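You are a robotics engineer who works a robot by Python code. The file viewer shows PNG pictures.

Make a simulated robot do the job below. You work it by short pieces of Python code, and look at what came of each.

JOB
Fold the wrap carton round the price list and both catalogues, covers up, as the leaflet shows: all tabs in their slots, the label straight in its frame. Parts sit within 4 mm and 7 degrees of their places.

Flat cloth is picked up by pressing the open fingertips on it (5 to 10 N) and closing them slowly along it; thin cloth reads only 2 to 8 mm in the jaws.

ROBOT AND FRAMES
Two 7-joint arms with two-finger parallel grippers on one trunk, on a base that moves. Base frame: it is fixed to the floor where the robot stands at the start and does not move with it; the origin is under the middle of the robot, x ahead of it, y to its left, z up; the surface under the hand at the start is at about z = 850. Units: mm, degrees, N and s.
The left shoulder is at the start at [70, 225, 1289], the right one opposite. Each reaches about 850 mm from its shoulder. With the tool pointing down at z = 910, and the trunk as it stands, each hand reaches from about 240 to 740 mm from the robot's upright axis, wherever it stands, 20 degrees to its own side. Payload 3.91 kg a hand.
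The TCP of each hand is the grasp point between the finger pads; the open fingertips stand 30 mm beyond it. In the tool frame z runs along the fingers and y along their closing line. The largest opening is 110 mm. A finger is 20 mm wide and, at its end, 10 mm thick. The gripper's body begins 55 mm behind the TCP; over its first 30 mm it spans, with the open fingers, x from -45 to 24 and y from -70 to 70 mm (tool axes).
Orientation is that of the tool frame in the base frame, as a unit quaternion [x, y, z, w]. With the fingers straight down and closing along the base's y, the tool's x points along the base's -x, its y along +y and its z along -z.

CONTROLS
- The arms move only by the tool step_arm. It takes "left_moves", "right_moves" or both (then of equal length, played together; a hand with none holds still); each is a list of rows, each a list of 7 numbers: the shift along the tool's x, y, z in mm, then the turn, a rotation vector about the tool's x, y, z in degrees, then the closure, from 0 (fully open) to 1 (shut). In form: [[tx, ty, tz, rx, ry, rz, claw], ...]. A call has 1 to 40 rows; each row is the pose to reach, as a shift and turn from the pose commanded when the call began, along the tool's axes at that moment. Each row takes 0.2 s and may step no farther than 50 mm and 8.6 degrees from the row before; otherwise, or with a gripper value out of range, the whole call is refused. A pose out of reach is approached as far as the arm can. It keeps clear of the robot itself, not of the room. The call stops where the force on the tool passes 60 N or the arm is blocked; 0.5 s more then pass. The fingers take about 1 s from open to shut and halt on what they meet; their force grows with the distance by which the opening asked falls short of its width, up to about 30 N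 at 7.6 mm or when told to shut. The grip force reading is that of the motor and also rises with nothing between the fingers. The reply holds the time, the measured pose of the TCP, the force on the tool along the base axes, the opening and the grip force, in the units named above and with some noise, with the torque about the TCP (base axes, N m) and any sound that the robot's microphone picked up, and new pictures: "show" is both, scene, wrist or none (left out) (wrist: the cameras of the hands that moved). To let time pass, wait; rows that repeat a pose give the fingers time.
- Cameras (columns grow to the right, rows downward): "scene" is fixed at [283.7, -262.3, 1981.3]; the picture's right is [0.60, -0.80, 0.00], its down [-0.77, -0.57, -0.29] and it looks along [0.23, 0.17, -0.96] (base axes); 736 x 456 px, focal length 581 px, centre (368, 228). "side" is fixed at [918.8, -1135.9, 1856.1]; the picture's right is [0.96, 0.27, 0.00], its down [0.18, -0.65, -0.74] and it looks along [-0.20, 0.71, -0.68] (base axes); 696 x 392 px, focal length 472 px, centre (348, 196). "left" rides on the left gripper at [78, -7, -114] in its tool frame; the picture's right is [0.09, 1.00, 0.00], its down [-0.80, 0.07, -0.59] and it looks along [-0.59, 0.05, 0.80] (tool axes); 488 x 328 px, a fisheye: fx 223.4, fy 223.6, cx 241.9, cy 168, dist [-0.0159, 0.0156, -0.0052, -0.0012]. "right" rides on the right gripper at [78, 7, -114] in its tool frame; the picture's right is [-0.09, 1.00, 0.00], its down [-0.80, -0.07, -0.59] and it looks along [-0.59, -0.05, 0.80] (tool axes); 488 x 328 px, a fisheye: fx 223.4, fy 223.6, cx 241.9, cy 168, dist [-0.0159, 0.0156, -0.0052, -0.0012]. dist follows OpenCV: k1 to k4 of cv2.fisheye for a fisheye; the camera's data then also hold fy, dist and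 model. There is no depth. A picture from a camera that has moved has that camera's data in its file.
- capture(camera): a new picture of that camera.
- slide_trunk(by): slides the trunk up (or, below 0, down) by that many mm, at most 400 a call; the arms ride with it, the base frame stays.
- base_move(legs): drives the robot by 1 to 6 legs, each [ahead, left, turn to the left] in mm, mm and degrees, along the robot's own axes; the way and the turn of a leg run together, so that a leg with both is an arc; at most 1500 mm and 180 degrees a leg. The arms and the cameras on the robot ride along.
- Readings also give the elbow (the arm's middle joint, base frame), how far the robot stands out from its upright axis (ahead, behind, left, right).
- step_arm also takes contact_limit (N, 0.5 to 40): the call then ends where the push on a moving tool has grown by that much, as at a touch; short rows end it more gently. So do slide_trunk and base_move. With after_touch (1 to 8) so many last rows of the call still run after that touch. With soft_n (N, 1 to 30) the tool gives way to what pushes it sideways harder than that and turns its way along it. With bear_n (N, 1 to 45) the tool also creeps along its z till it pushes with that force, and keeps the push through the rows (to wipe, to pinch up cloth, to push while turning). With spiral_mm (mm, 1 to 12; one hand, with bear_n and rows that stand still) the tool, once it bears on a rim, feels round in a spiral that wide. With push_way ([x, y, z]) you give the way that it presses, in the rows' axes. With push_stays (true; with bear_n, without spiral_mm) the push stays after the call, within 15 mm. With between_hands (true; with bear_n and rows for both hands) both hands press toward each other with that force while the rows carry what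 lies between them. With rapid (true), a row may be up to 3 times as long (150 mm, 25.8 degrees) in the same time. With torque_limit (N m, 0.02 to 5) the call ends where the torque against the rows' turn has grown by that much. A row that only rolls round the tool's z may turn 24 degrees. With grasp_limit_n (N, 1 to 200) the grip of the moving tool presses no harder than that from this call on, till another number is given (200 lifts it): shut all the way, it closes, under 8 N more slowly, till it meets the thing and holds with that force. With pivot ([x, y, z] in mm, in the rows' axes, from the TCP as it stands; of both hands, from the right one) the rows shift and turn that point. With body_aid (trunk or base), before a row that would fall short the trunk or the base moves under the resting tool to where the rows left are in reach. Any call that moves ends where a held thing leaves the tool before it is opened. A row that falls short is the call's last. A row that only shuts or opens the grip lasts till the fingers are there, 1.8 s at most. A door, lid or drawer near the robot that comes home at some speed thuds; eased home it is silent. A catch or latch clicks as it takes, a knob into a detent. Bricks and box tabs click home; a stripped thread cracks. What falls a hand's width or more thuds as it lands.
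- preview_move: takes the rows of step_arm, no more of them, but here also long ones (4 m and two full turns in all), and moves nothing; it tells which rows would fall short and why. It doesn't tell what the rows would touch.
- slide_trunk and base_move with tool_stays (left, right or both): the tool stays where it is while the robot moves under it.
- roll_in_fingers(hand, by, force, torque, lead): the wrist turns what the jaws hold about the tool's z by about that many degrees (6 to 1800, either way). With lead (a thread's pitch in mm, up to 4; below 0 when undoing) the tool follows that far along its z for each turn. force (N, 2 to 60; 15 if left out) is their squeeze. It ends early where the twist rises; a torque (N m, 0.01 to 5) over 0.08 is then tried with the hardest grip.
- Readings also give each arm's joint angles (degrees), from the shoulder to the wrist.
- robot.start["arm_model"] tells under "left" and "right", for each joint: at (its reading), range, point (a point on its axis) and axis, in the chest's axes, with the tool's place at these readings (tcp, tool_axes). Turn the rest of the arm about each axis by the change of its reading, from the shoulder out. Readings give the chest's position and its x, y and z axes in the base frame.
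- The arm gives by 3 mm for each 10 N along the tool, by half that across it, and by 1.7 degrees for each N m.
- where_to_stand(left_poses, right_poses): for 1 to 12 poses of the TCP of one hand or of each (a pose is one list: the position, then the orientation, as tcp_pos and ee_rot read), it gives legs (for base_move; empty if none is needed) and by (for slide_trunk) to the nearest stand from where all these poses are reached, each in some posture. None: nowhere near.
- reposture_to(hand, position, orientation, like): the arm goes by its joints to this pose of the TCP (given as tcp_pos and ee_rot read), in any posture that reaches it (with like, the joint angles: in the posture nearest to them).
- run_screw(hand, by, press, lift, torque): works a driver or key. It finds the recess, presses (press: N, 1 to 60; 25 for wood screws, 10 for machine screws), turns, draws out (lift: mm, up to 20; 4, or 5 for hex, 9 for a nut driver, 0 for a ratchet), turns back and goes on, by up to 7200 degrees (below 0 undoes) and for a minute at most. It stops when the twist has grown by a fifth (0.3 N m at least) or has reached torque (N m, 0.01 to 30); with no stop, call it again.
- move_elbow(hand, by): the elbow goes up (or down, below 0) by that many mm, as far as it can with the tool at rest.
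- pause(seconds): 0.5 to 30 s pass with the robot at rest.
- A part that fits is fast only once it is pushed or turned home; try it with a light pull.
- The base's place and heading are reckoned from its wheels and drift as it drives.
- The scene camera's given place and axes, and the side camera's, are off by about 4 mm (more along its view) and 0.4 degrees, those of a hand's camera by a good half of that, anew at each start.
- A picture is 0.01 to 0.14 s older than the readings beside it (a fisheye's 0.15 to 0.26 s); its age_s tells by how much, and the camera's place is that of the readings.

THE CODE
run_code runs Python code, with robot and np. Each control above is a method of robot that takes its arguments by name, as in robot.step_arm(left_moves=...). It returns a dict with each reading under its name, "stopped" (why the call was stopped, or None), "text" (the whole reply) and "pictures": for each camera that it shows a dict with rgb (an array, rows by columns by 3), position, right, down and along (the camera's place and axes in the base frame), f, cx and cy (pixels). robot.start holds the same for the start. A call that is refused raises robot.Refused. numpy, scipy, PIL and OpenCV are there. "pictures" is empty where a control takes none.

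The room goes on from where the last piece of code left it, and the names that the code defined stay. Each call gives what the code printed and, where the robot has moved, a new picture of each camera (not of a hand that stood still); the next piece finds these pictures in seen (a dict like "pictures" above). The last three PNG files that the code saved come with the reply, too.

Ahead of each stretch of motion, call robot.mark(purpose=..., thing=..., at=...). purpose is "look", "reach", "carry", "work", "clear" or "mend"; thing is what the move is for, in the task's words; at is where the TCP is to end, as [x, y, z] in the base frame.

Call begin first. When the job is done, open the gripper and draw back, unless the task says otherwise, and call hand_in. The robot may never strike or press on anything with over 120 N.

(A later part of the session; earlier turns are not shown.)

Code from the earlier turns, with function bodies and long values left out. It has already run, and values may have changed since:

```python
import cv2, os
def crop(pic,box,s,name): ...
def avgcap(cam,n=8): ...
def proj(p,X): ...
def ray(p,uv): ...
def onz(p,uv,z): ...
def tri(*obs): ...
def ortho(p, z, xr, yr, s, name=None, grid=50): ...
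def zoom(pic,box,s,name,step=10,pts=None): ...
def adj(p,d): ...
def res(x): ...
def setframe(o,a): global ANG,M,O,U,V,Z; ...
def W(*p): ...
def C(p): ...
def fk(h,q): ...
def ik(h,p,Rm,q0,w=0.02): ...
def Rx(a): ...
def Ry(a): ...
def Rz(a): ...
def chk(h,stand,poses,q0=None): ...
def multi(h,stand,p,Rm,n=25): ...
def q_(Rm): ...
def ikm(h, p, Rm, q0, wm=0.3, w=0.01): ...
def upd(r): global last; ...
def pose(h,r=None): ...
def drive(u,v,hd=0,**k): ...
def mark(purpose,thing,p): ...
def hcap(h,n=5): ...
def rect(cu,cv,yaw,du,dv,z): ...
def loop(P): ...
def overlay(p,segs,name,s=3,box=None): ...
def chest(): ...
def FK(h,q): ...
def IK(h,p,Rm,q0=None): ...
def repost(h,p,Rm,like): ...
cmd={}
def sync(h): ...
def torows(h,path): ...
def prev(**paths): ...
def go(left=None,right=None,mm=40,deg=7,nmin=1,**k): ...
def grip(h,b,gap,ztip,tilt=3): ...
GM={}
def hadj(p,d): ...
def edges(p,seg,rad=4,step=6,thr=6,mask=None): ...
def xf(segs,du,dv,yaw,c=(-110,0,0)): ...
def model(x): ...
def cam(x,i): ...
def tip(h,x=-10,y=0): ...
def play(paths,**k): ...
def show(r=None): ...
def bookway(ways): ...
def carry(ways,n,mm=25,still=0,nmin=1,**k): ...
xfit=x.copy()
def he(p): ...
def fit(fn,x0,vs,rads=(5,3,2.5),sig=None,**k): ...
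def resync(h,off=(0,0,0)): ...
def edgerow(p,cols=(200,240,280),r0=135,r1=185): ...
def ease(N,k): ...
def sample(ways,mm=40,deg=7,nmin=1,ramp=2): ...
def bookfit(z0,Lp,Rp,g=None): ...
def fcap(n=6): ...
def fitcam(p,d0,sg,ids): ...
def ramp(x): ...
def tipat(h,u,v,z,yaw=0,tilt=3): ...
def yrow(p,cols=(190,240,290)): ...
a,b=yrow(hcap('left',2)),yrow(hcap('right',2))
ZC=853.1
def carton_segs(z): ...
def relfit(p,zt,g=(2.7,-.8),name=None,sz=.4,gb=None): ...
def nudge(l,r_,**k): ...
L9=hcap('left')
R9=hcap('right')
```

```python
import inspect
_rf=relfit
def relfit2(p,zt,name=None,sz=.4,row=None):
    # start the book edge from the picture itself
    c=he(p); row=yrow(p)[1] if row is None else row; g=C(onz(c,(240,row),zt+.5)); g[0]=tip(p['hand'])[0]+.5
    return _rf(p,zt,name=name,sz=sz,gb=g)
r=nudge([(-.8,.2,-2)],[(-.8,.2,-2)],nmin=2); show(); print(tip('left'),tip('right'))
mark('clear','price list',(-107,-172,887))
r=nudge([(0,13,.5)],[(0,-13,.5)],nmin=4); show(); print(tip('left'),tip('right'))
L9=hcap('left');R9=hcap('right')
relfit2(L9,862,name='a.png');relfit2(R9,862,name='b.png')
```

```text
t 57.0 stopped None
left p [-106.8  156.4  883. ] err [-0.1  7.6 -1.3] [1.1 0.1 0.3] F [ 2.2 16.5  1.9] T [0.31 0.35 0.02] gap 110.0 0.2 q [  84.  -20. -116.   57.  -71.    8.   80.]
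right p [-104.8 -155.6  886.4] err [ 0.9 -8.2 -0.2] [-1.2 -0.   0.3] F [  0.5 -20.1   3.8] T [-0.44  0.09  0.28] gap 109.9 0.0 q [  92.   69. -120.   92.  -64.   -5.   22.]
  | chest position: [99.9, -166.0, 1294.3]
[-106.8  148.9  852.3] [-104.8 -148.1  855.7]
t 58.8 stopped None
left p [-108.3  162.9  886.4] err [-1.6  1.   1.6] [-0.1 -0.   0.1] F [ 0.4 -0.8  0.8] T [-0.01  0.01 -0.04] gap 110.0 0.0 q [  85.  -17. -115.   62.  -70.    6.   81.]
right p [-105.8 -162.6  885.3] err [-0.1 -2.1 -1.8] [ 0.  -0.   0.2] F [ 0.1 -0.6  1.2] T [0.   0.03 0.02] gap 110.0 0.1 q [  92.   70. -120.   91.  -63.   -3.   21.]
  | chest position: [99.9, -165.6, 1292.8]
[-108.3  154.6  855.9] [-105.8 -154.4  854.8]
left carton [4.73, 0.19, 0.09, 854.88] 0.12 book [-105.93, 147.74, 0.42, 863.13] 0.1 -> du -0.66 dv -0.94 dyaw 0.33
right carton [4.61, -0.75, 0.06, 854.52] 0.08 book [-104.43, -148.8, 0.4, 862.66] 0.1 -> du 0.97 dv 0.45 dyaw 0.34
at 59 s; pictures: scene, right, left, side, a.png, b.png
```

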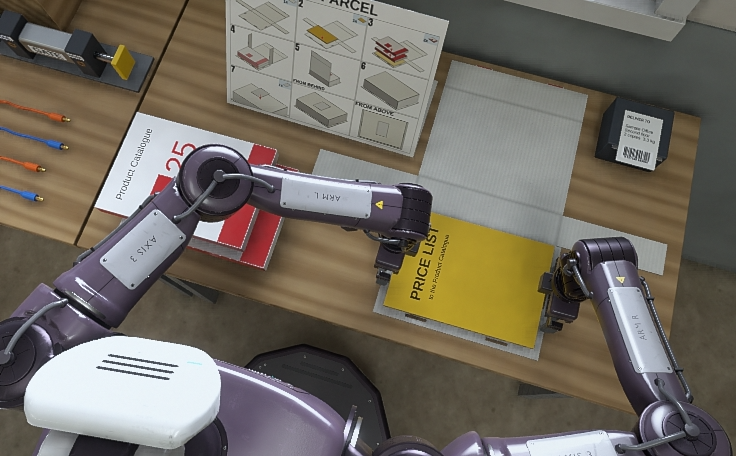

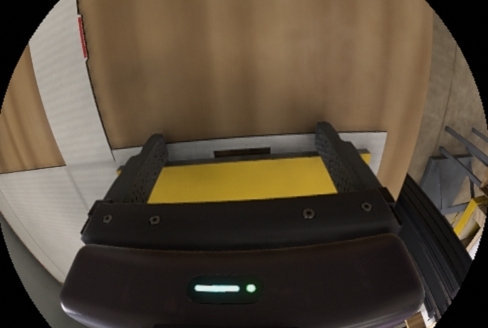

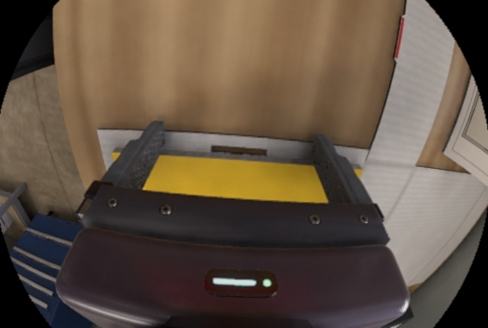

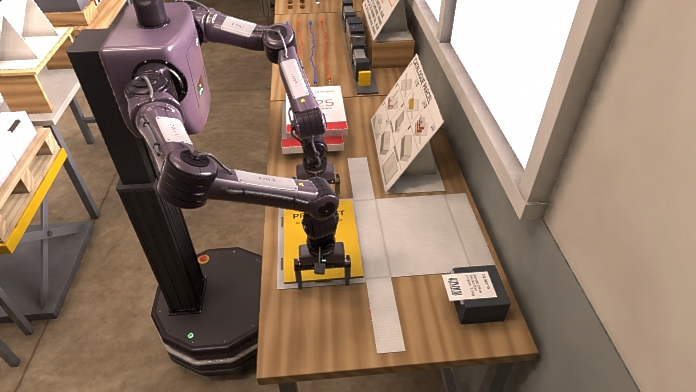

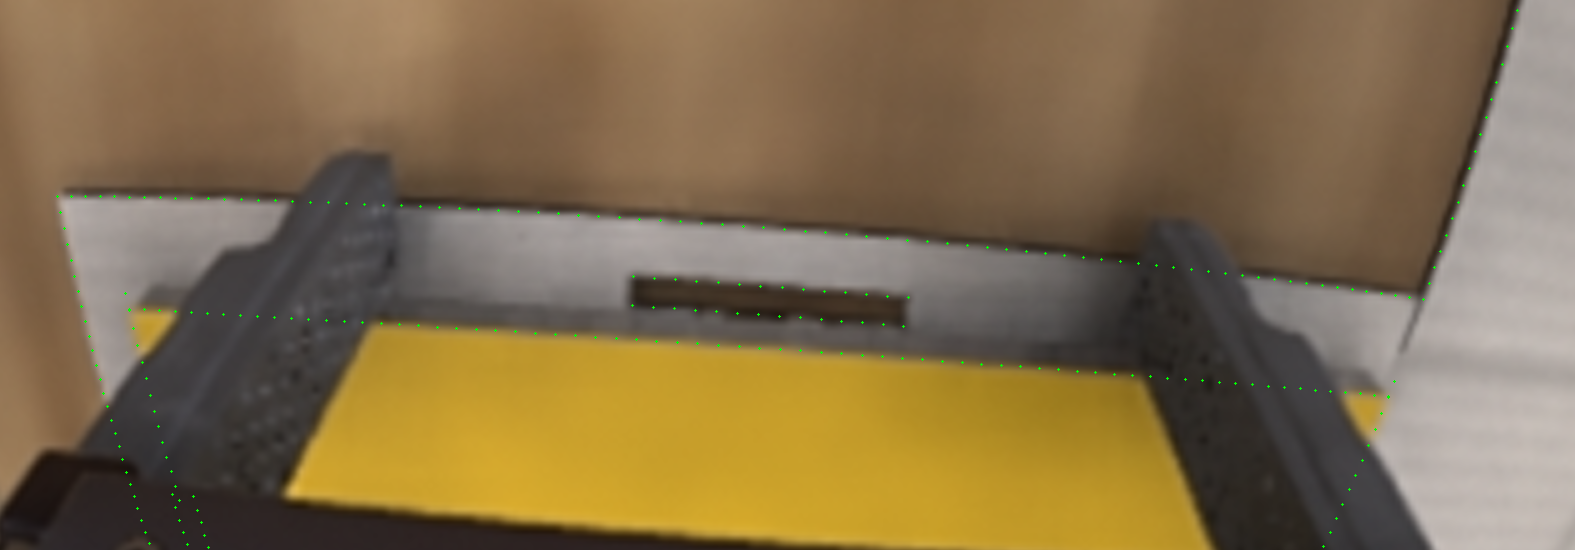

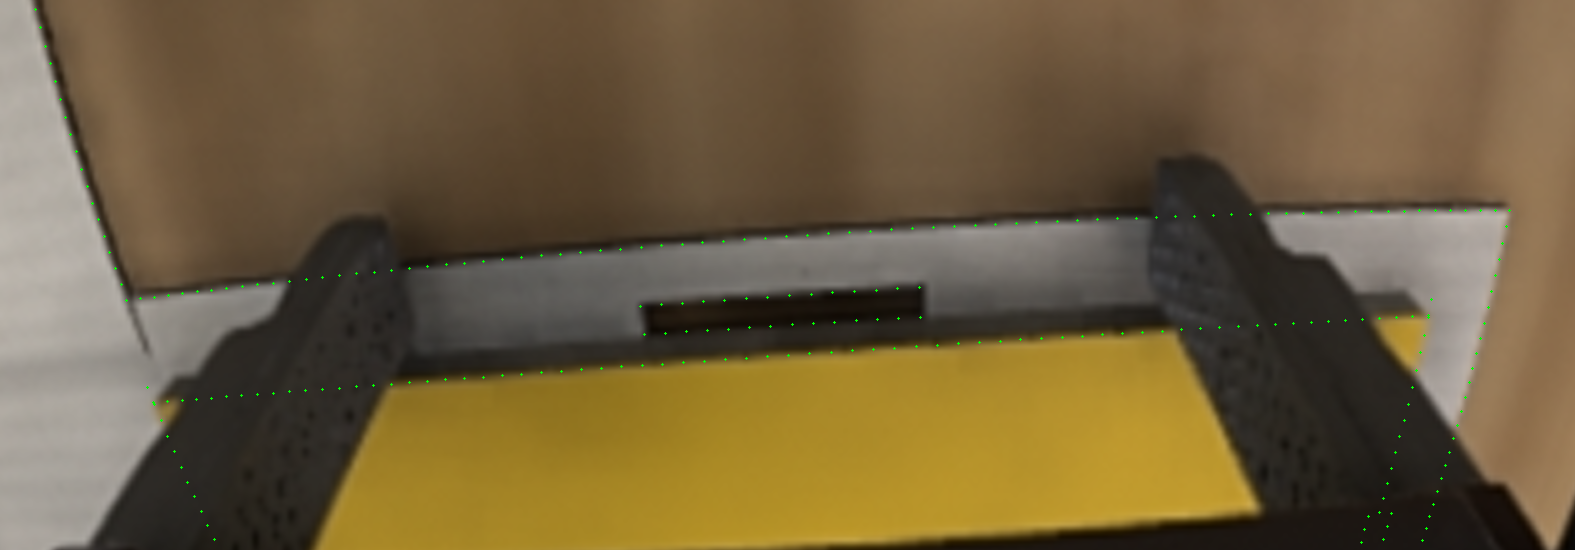

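```python
S2,D2=fcap()
b,e,n=fit(lambda x:loop(rect(x[0],x[1],x[2],210.3,297.3,930.8)),[-97,578,.8],[(S2,[1,2,3]),(D2,[1,2,3])],rads=(3,2,1.5),step=4); print(b,e,n); C1=tuple(b)
overlay(S2,loop(rect(*b,210.3,297.3,930.8)),'c.png',5,(80,100,320,280))
prev(left=[grip('left',C1,6,960,-.5),grip('left',C1,-17,914,-.5),grip('left',(-105,0,0),-17,872,-.5)],right=[grip('right',C1,6,960,-.5),grip('right',C1,-17,914,-.5),grip('right',(-105,0,0),-17,872,-.5)])
mark('reach','catalogue',grip('right',C1,6,914,-.5)[0])
r=go(left=[tipat('left',-107,160,885,0,-3),tipat('left',-102,350,955,0,-1),tipat('left',-99,690,960,0,-.5),grip('left',C1,7,942,-.5)],
     right=[tipat('right',-106,-156,885,0,-3),tipat('right',-100,30,950,0,-1),tipat('right',-96,380,960,0,-.5),grip('right',C1,7,942,-.5)],mm=45); show(); print(tip('left'),tip('right'))
L9=hcap('left');R9=hcap('right')
for p,ids in((L9,[1,2,3]),(R9,[0,1,3])): overlay(he(p),loop(rect(*b,210.3,297.3,930.8)),'a.png' if p is L9 else 'b.png',5,(85,70,400,200))
```

```text
[-95.3 579.6   0.4] 0.13076920034101627 333
every row is in reach
t 63.6 stopped None
left p [-96.7 746.  969.4] err [-0.2  1.2 -2.7] [-0.3  0.3 -0. ] F [ 0.4  0.2 -0.3] T [ 0.    0.01 -0.02] gap 110.0 0.0 q [ 114.   72. -131.   92.  -72.    6.   19.]
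right p [-93.  413.4 971.9] err [ 1.1 -1.  -0.2] [0.2 0.1 0.1] F [ 0.1 -0.3  0.8] T [-0.    0.02 -0.01] gap 110.0 0.0 q [  99.  -14. -114.   70.  -68.   17.   86.]
  | chest position: [97.9, -159.2, 1291.9]
[-96.8 736.2 939.4] [-93.1 423.2 941.8]
at 64 s; pictures: scene, right, left, side, c.png, a.png, b.png
```

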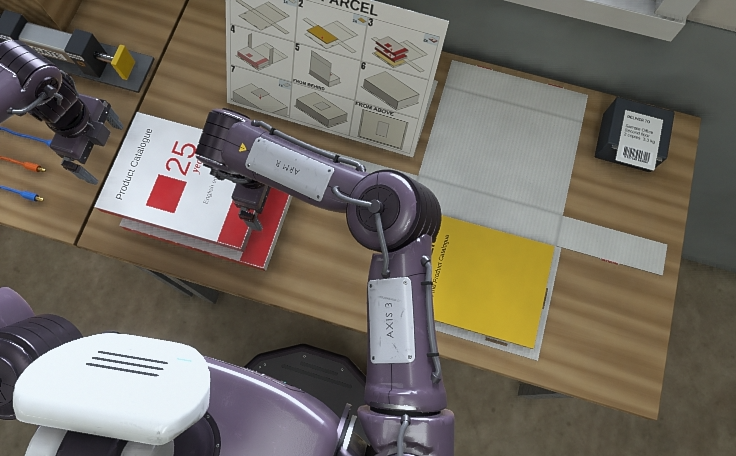

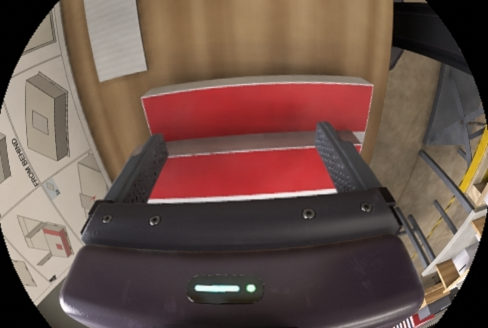

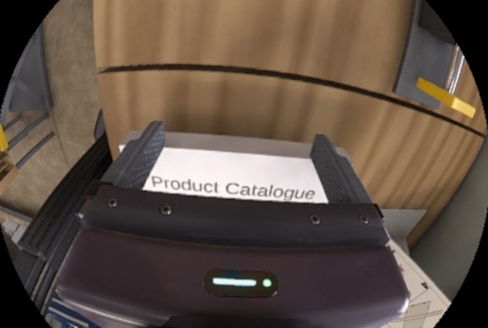

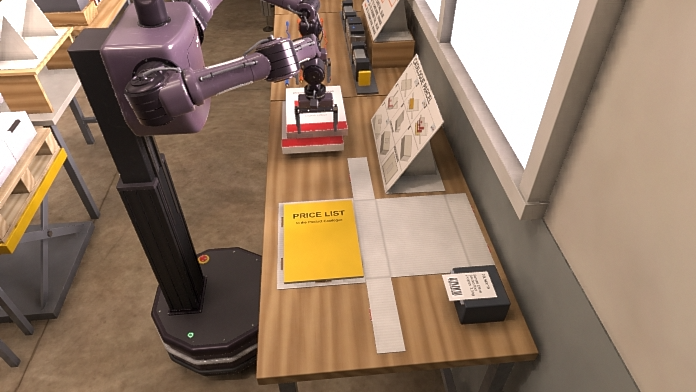

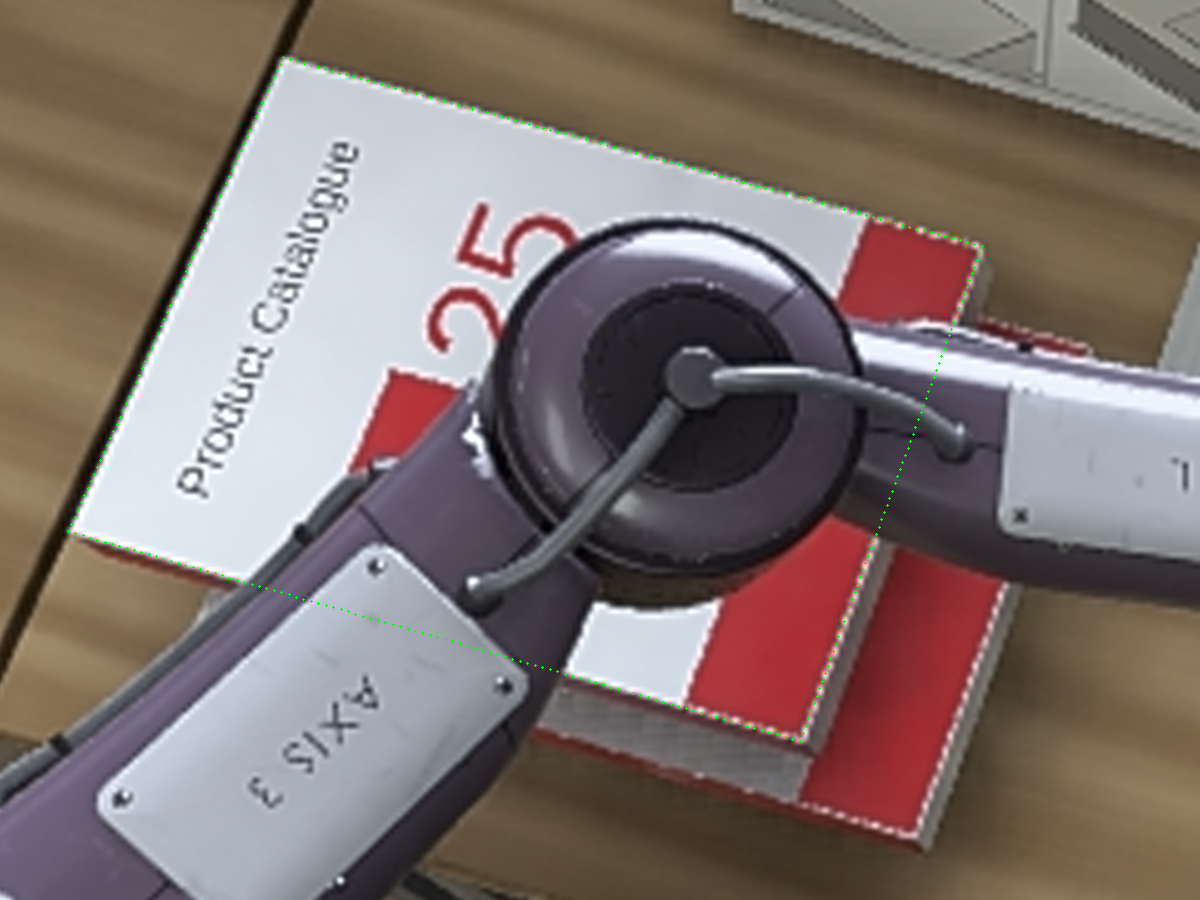

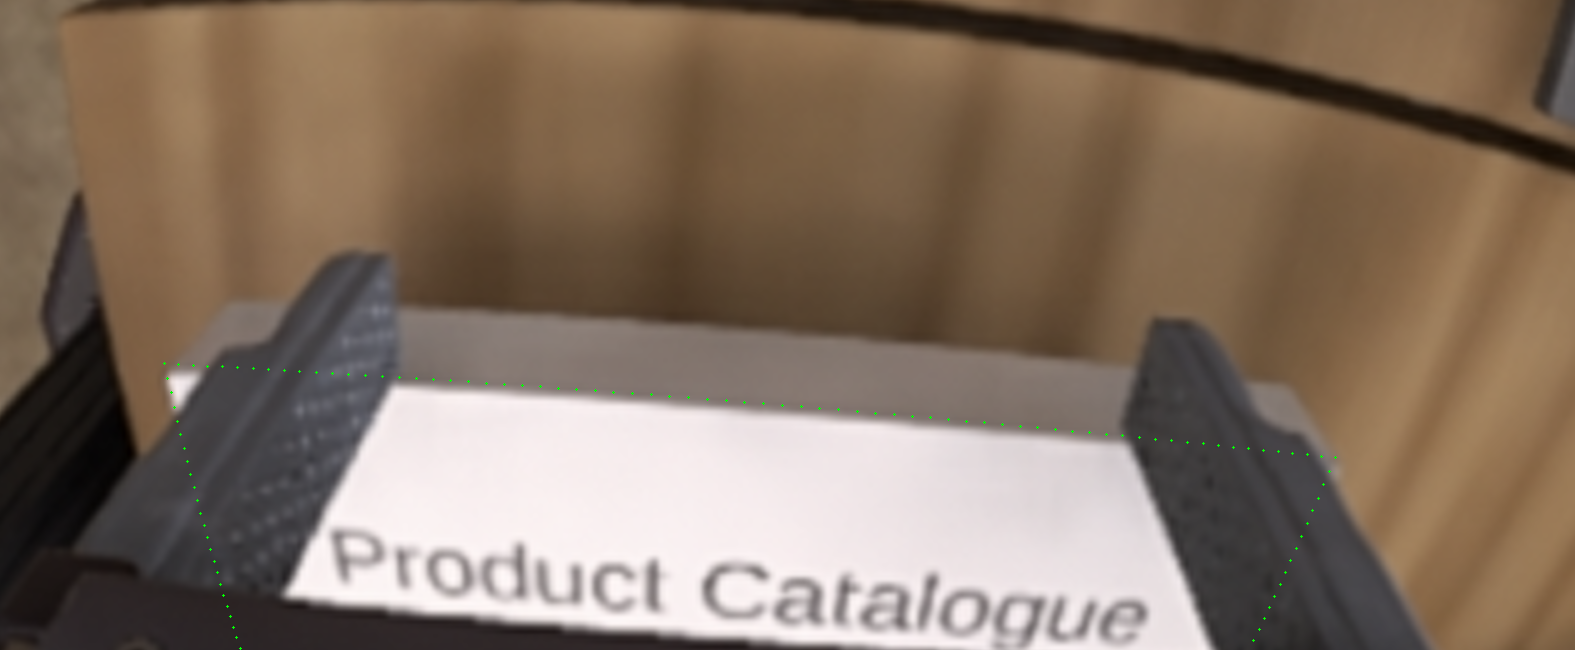

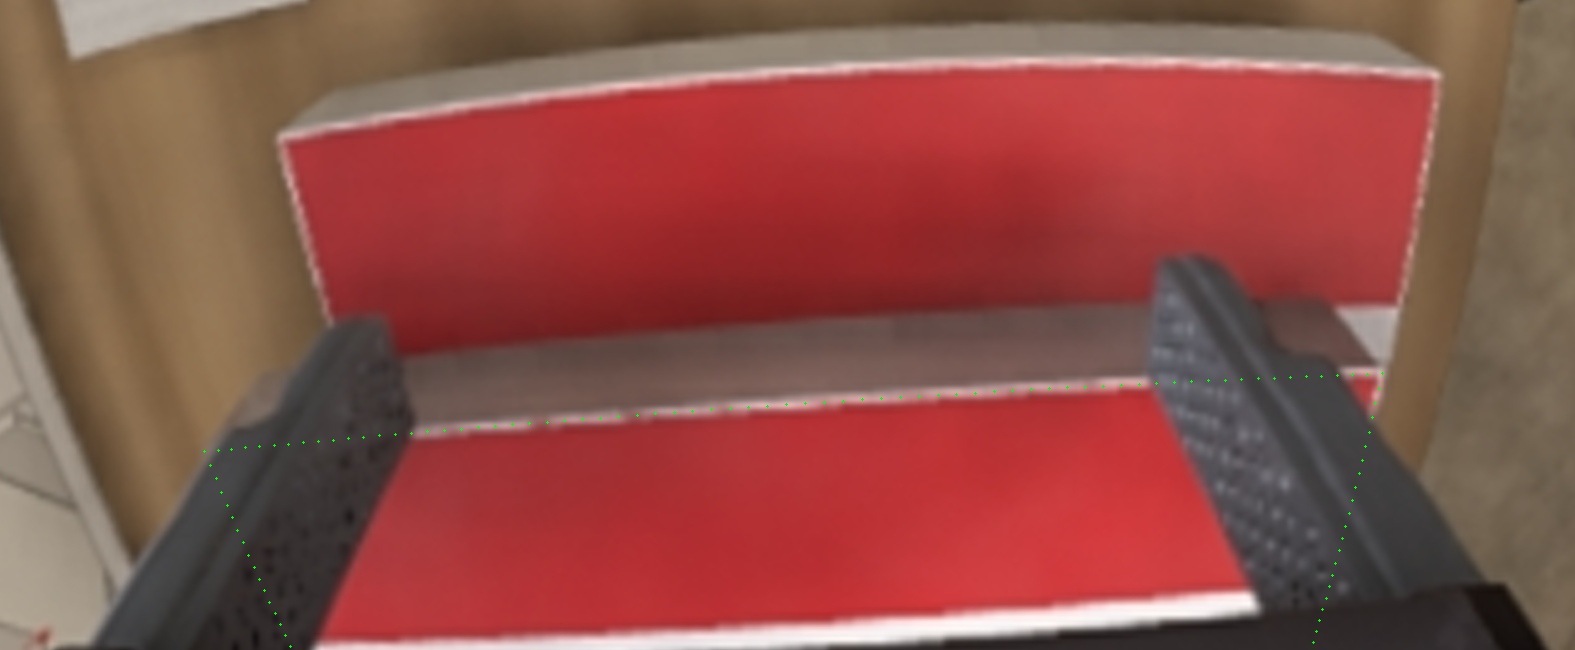

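```python
def wrow(p,cols=(190,240,290),r0=150,r1=185):
    im=p['rgb'].astype(float); out=[]
    for c in cols:
        pr=im[r0:r1,c-4:c+5].sum(2).mean(1); g=np.diff(pr); i=int(np.clip(np.argmax(g),1,len(g)-2)); w=np.clip(g[i-1:i+2],0,None); out.append(round(float(r0+i+.5+(w[2]-w[0])/w.sum()),2))
    return out
C1=(-95.3,579.0,.4)
r=go(left=[grip('left',C1,6,917,-.5),grip('left',C1,0,915,-.5),grip('left',C1,-16,915,-.5)],right=[grip('right',C1,6,916,-.5),grip('right',C1,0,914,-.5),grip('right',C1,-16,914,-.5)],mm=8); show(); print(tip('left'),tip('right'))
print(wrow(hcap('left',2)),wrow(hcap('right',2)))
mark('carry','catalogue',(-105,-160,903))
r=go(**bookway([(0,0,12,0)]),nmin=4); show(); print(tip('left'),tip('right'))
L9=hcap('left');R9=hcap('right');zoom(L9,(90,90,400,210),5,'a.png');zoom(R9,(90,90,400,210),5,'b.png');print(wrow(L9),wrow(R9))
```

```text
t 65.6 stopped None
left p [-97.4 737.2 943.3] err [-1.1 16.  -1.8] [1.5 0.3 0.7] F [ 4.5 39.6  1.4] T [ 0.44  0.28 -0.01] gap 110.0 0.0 q [ 105.   71. -126.   92.  -69.    2.   21.]
right p [-93.6 421.7 943.6] err [  0.7 -15.   -0.5] [-2.2  0.1  0.7] F [ -6.4 -37.8   8.4] T [-0.4   0.04  0.67] gap 110.0 0.1 q [  95.  -20. -117.   62.  -68.   17.   83.]
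  | chest position: [96.2, -159.0, 1295.1]
[-97.3 728.3 913. ] [-93.8 430.3 913.2]
[158.45, 162.46, 166.54] [166.02, 163.04, 159.28]
t 66.9 stopped None
left p [-99.7 737.1 951.2] err [-3.5 15.9 -5.9] [1.6 0.4 1.1] F [ 2.1 36.7 -7.2] T [0.54 0.02 0.19] gap 110.0 0.1 q [ 106.   72. -125.   93.  -71.    2.   22.]
right p [-92.  421.7 949.6] err [  2.3 -15.1  -6.5] [-2.6  0.1  0.9] F [ -3.3 -37.3  -7.1] T [-0.53 -0.04  0.86] gap 110.0 0.1 q [  96.  -20. -117.   63.  -69.   17.   83.]
  | chest position: [98.1, -157.8, 1295.2]
[-99.7 728.3 920.8] [-92.2 430.  919.1]
[158.46, 162.49, 166.5] [166.03, 163.03, 159.28]
at 67 s; pictures: scene, right, left, side, a.png, b.png
```

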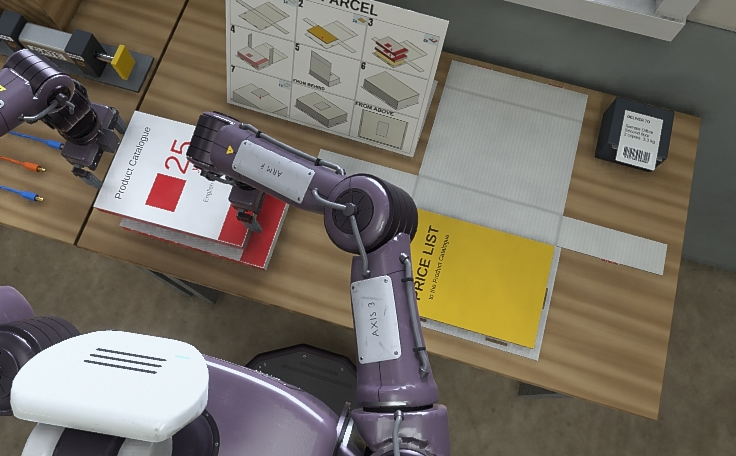

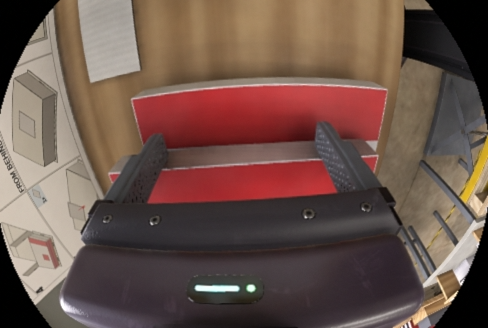

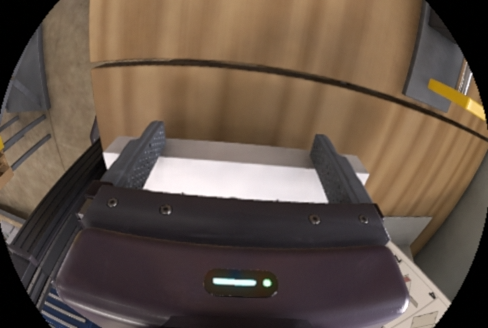

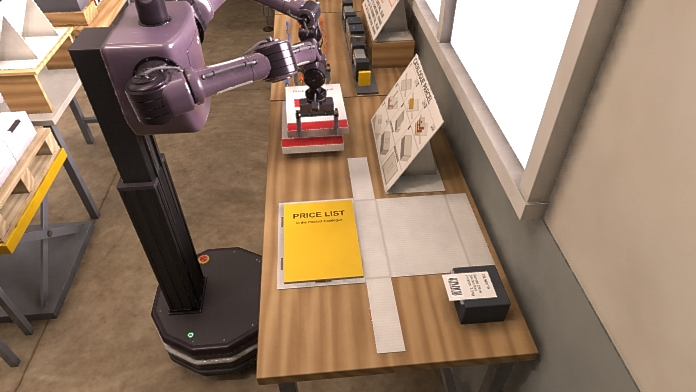

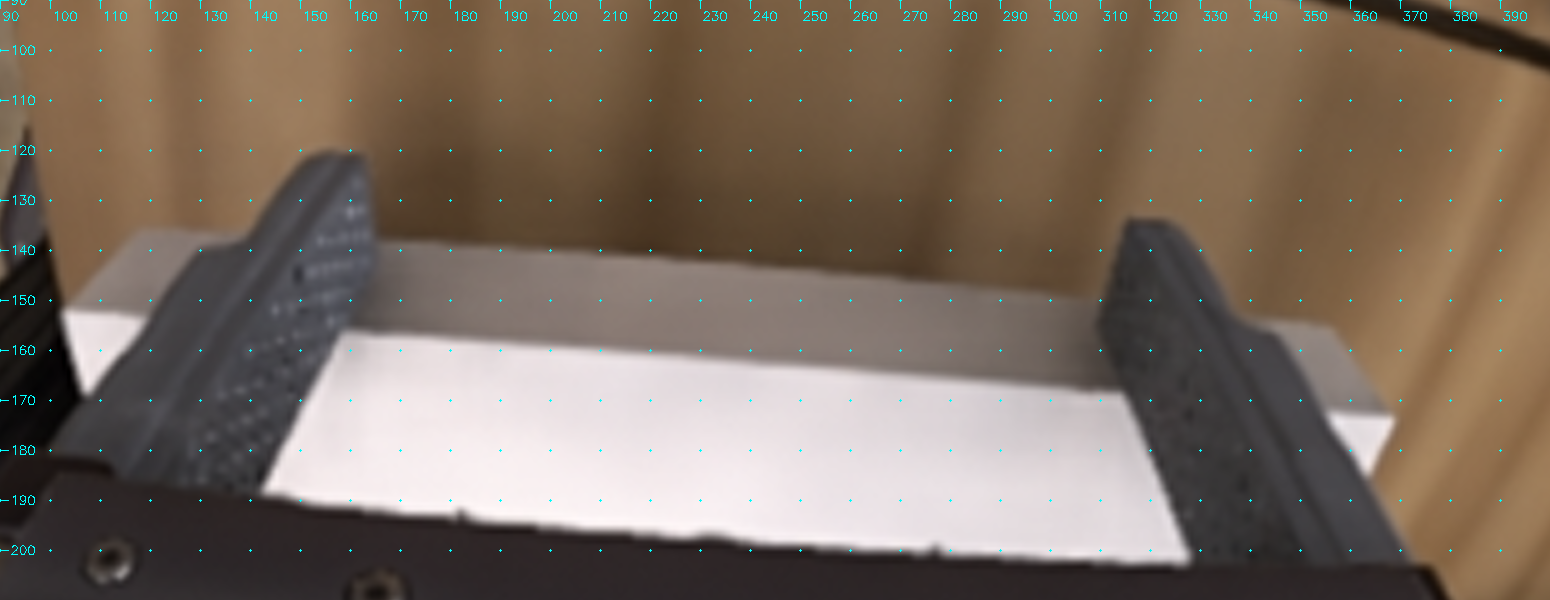

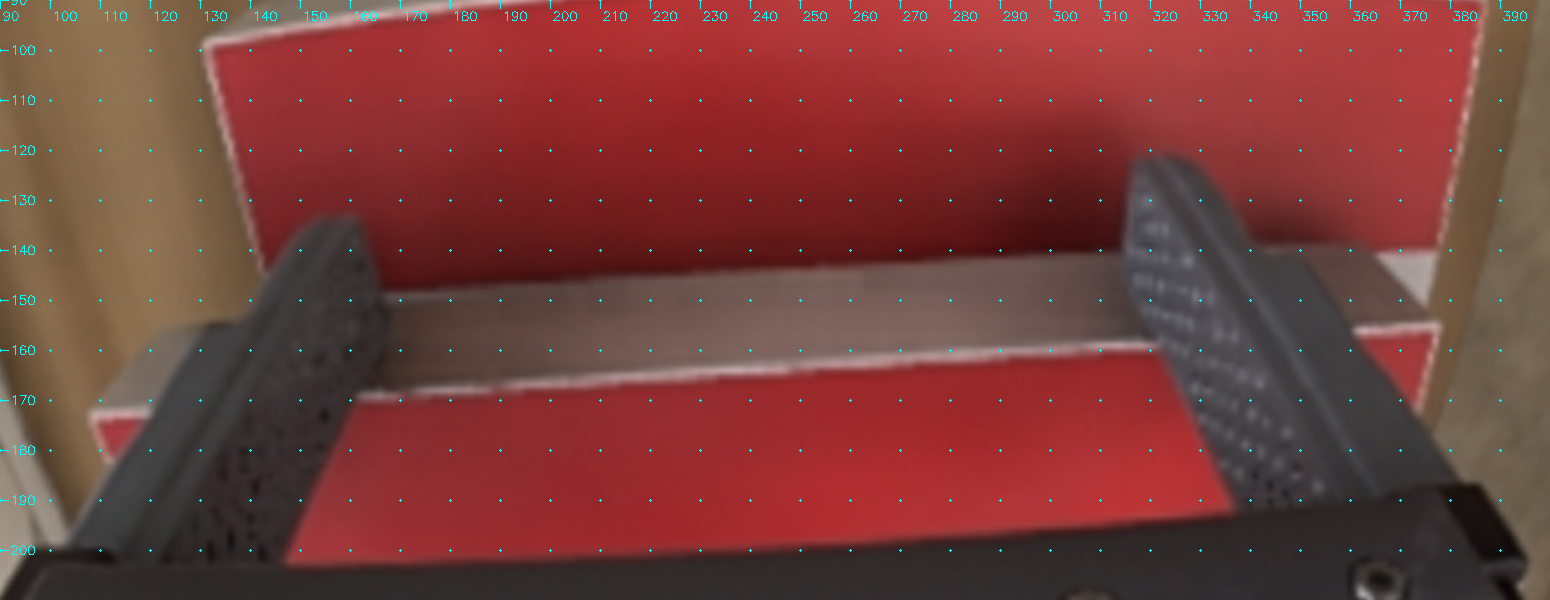

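```python
def both(pts):
    # pts: [(book pose, gap, tip height)]
    return dict(left=[grip('left',b,g,z,-.5) for b,g,z in pts],right=[grip('right',b,g,z,-.5) for b,g,z in pts])
r=go(**both([((-96,560,.2),-15,936),((-102,200,.2),-14.5,934),((-104.5,60,.6),-14.5,898),((-105.3,-.3,.8),-14,882)]),mm=24); show(); print(tip('left'),tip('right'))
L9=hcap('left');R9=hcap('right');a,b=wrow(L9),wrow(R9);print(a,b)
relfit2(L9,tip('left')[2]+17.8,name='a.png',row=a[1]);relfit2(R9,tip('right')[2]+17.6,name='b.png',row=b[1])
```

```text
t 72.7 stopped None
left p [-106.9  155.9  908. ] err [ 0.5 12.  -4.1] [ 1.7  0.6 -0.3] F [-0.1 29.5 -6.4] T [ 0.44  0.3  -0.27] gap 110.0 0.1 q [  89.  -17. -115.   64.  -69.   10.   84.]
right p [-105.3 -160.7  905.2] err [ -2.  -16.1  -6.9] [-1.7 -0.  -0.1] F [  0.8 -29.5  -6.3] T [-0.41 -0.27  0.26] gap 110.0 0.0 q [  99.   71. -125.   93.  -64.   -1.   21.]
  | chest position: [102.4, -165.4, 1296.1]
[-107.1  147.1  877.6] [-105.4 -151.8  874.8]
[158.39, 162.4, 166.31] [165.59, 162.46, 159.24]
left carton [4.93, 0.34, 0.03, 853.5] 0.16 book [-107.02, 145.62, 0.69, 896.75] 0.07 -> du -1.95 dv -3.22 dyaw 0.67
right carton [5.15, -2.23, -0.12, 854.73] 0.1 book [-105.33, -152.8, 0.17, 893.47] 0.13 -> du -0.48 dv -2.07 dyaw 0.29
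at 73 s; pictures: scene, right, left, side, a.png, b.png
```

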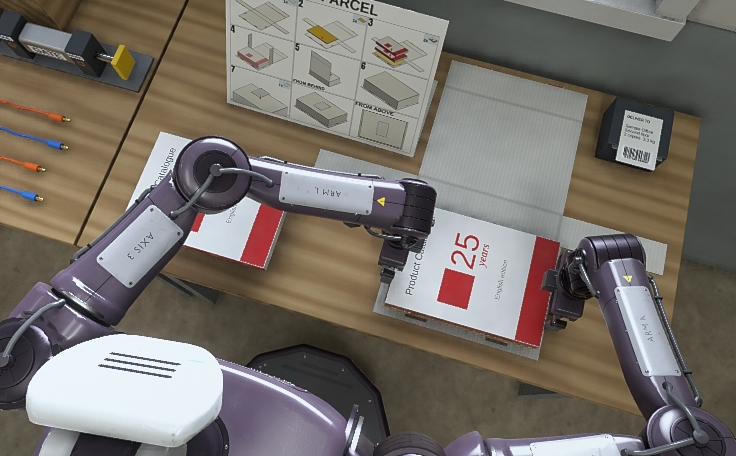

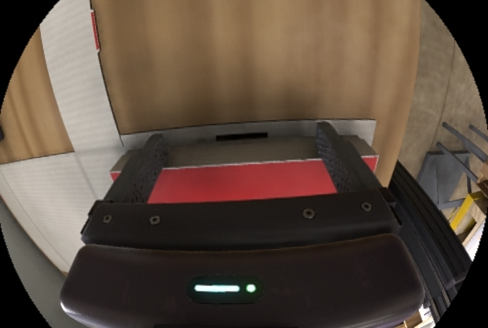

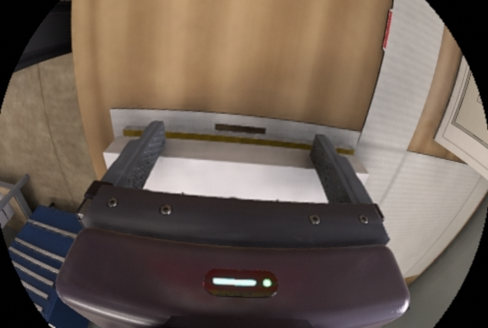

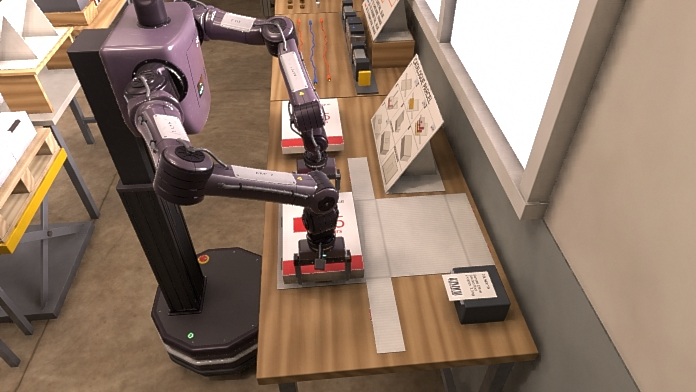

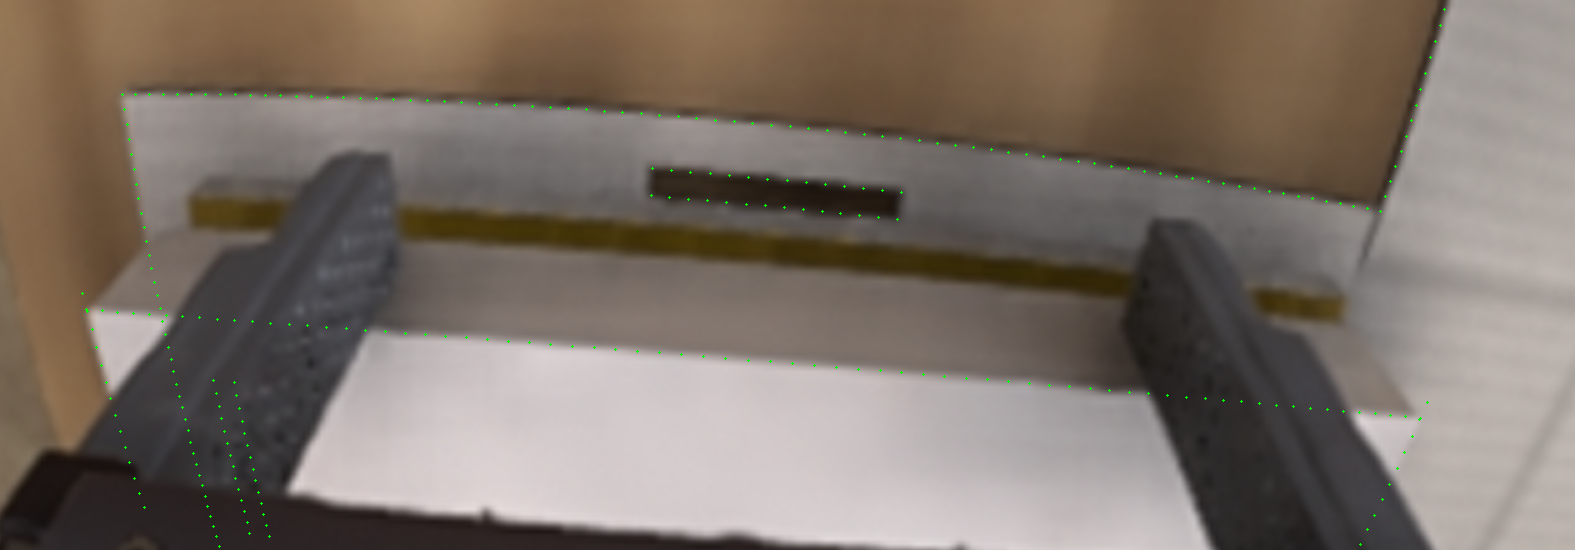

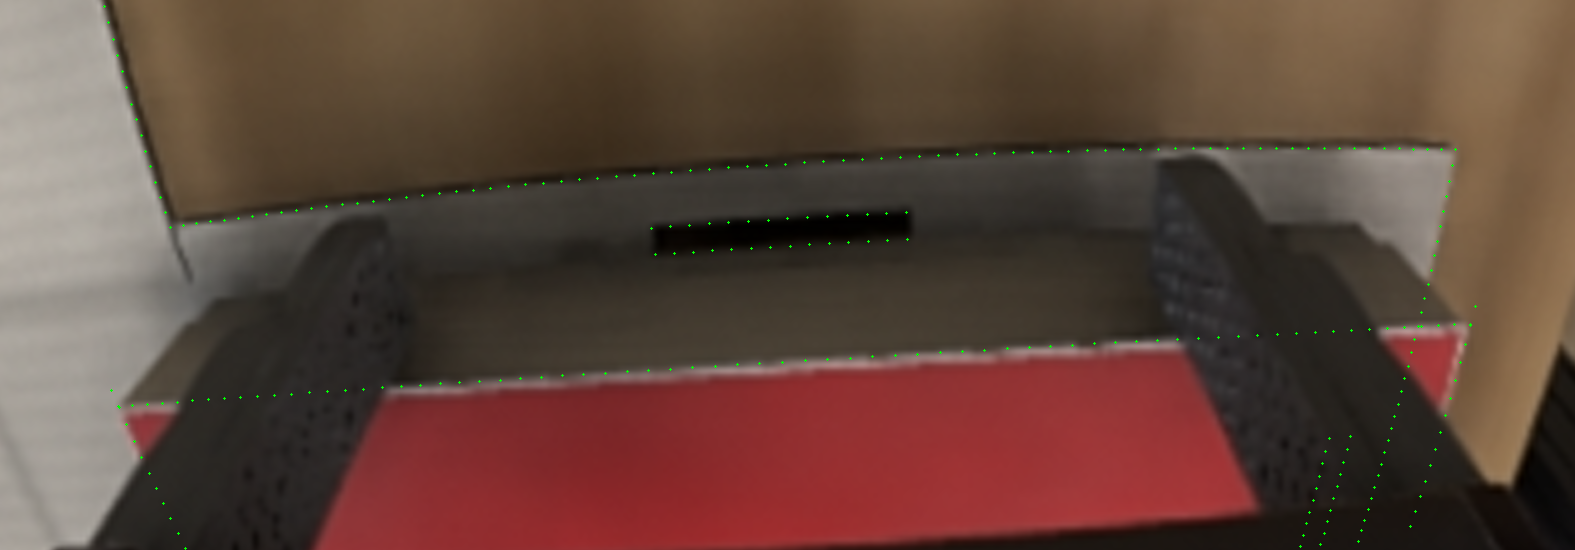

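```python
def meas(ov=(17.8,17.6),save=True):
    Lp=hcap('left',4);Rp=hcap('right',4);a,b=wrow(Lp),wrow(Rp); print(tip('left'),tip('right'),a,b)
    return relfit2(Lp,tip('left')[2]+ov[0],name='a.png' if save else None,row=a[1]),relfit2(Rp,tip('right')[2]+ov[1],name='b.png' if save else None,row=b[1])
r=nudge([(1.2,2.2,-5)],[(.1,2.2,-2.2)],nmin=3); show(); m=meas()
```

```text
t 73.6 stopped None
left p [-105.2  158.6  904. ] err [ 0.9 12.5 -3.1] [ 1.7  0.6 -0.4] F [-0.8 29.7 -6.3] T [ 0.45  0.32 -0.34] gap 110.0 0.2 q [  88.  -17. -116.   64.  -69.   10.   83.]
right p [-106.1 -158.6  903.2] err [ -2.9 -16.3  -6.7] [-1.6 -0.2 -0.4] F [  0.4 -30.1  -6.4] T [-0.4  -0.29  0.2 ] gap 110.0 0.1 q [  98.   71. -124.   93.  -64.   -1.   21.]
  | chest position: [102.3, -165.5, 1296.1]
[-105.4  149.8  873.6] [-106.1 -149.7  872.9] [158.37, 162.37, 166.28] [165.59, 162.37, 159.24]
left carton [5.19, 1.13, 0.07, 852.95] 0.13 book [-104.97, 148.55, 0.48, 891.34] 0.06 -> du -0.16 dv -1.08 dyaw 0.41
right carton [4.12, -2.19, -0.03, 853.77] 0.1 book [-105.5, -150.64, 0.02, 891.08] 0.11 -> du 0.38 dv 0.04 dyaw 0.05
at 74 s; pictures: scene, left, side, a.png, b.png
```

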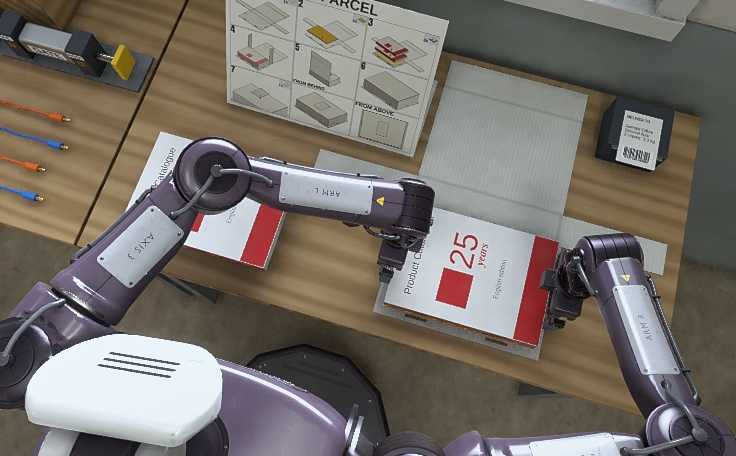

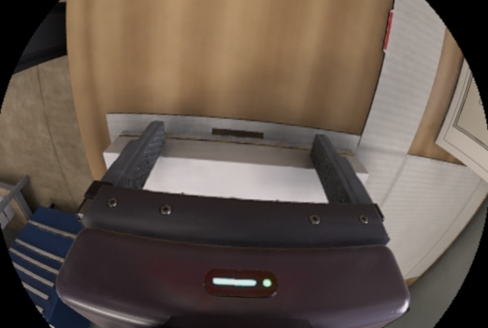

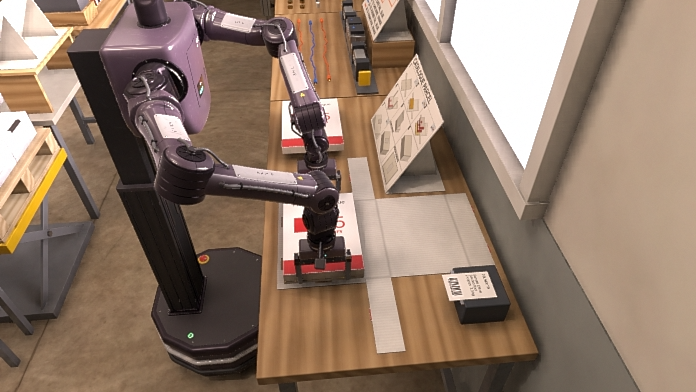

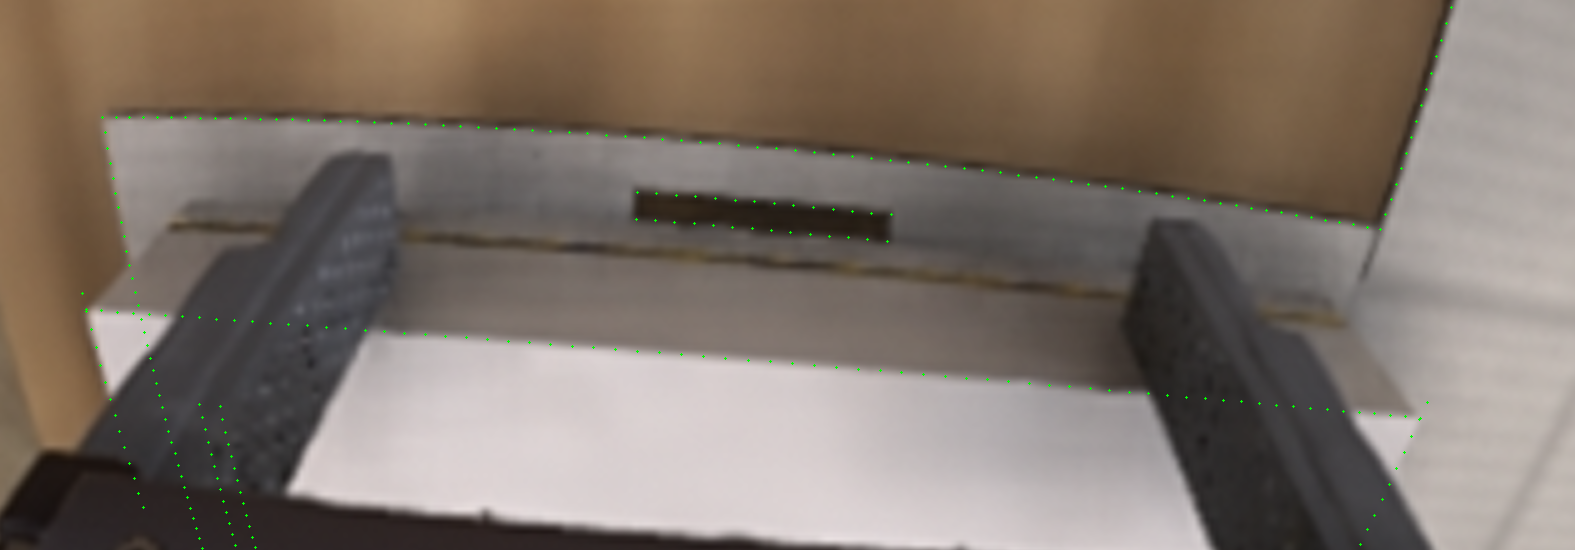

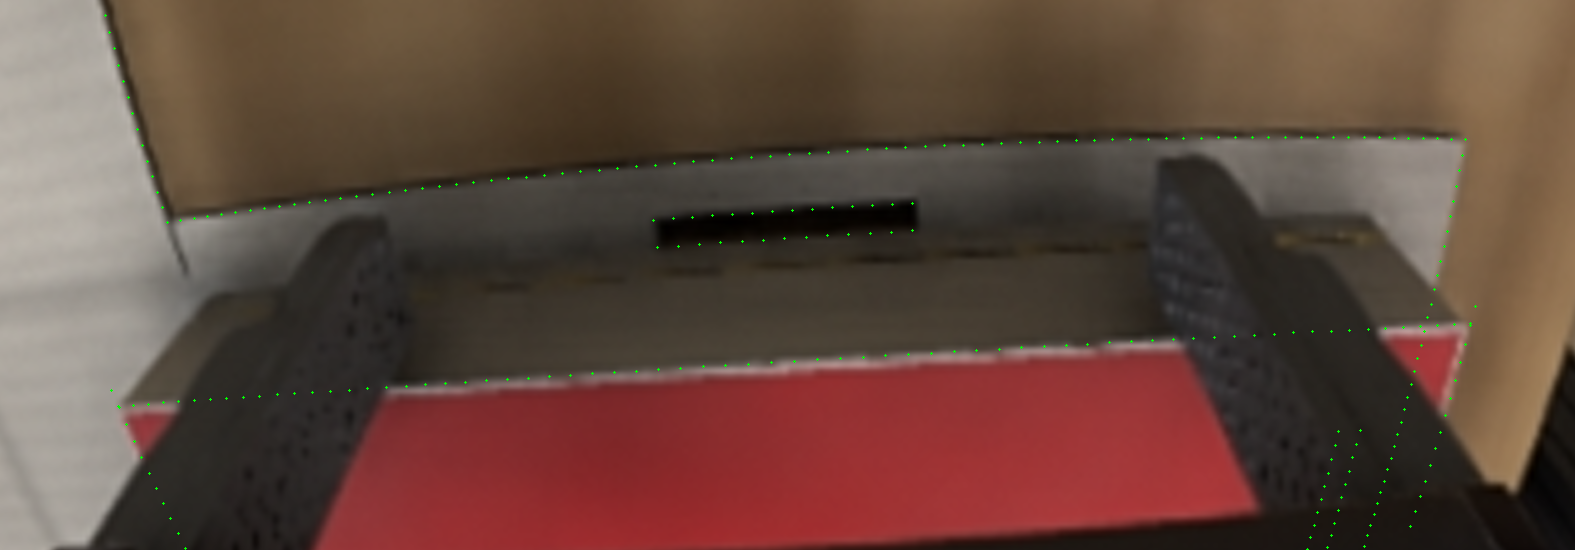

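```python
r=nudge([(0,.3,-6)],[(0,.3,-7.5)],nmin=4); show(); m=meas(save=False)
if abs(m[0][1]+m[1][1])/2<.9:
    mark('clear','catalogue',(-105,-168,900))
    r=nudge([(0,17,0)],[(0,-22,0)],nmin=5); show()
    L9=hcap('left');R9=hcap('right');a,b=wrow(L9),wrow(R9)
    relfit2(L9,888.6,name='a.png',row=a[1]);relfit2(R9,888.6,name='b.png',row=b[1])
```

```text
t 74.7 stopped None
left p [-105.9  158.4  902.4] err [ 0.2 12.   1.3] [ 1.5  0.3 -0.4] F [ 1.3 29.6  8.8] T [ 0.34  0.39 -0.46] gap 110.0 0.1 q [  88.  -17. -116.   63.  -68.   10.   83.]
right p [-105.  -157.4  902.4] err [ -1.9 -15.4   0. ] [-1.6 -0.4 -0.6] F [ -1.4 -31.4   5.1] T [-0.39 -0.35  0.21] gap 110.0 0.1 q [  98.   70. -124.   92.  -63.   -1.   21.]
  | chest position: [98.5, -166.7, 1295.3]
[-106.   149.5  872.1] [-104.9 -148.6  872.1] [158.36, 162.35, 166.29] [165.56, 162.38, 159.24]
left carton [4.39, 1.11, 0.15, 855.42] 0.16 book [-104.64, 149.19, 0.25, 891.95] 0.07 -> du 0.97 dv -0.42 dyaw 0.10
right carton [3.28, -1.22, -0.01, 854.09] 0.1 book [-104.81, -148.56, 0.14, 889.19] 0.12 -> du 1.91 dv 1.16 dyaw 0.15
t 76.9 stopped None
left p [-107.7  161.6  902.5] err [-1.6 -1.9  1.4] [-0.3  0.1 -0.2] F [-0.3 -0.4  1. ] T [ 0.02 -0.01 -0.01] gap 110.0 0.0 q [  88.  -14. -115.   67.  -67.    7.   84.]
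right p [-103.3 -165.   901.2] err [-0.1 -1.  -1.2] [ 0.1  0.2 -0.1] F [0.2 0.2 0. ] T [-0.01 -0.02 -0.02] gap 110.0 0.0 q [  97.   71. -124.   90.  -63.    2.   19.]
  | chest position: [100.2, -164.4, 1294.6]
left carton [5.21, -0.21, 0.12, 854.0] 0.11 book [-104.37, 147.44, 0.41, 890.38] 0.09 -> du 0.42 dv -0.85 dyaw 0.29
right carton [4.21, -0.2, 0.16, 854.02] 0.08 book [-104.36, -147.02, 0.54, 888.29] 0.14 -> du 1.43 dv 1.68 dyaw 0.38
at 77 s; pictures: scene, right, left, side, a.png, b.png
```

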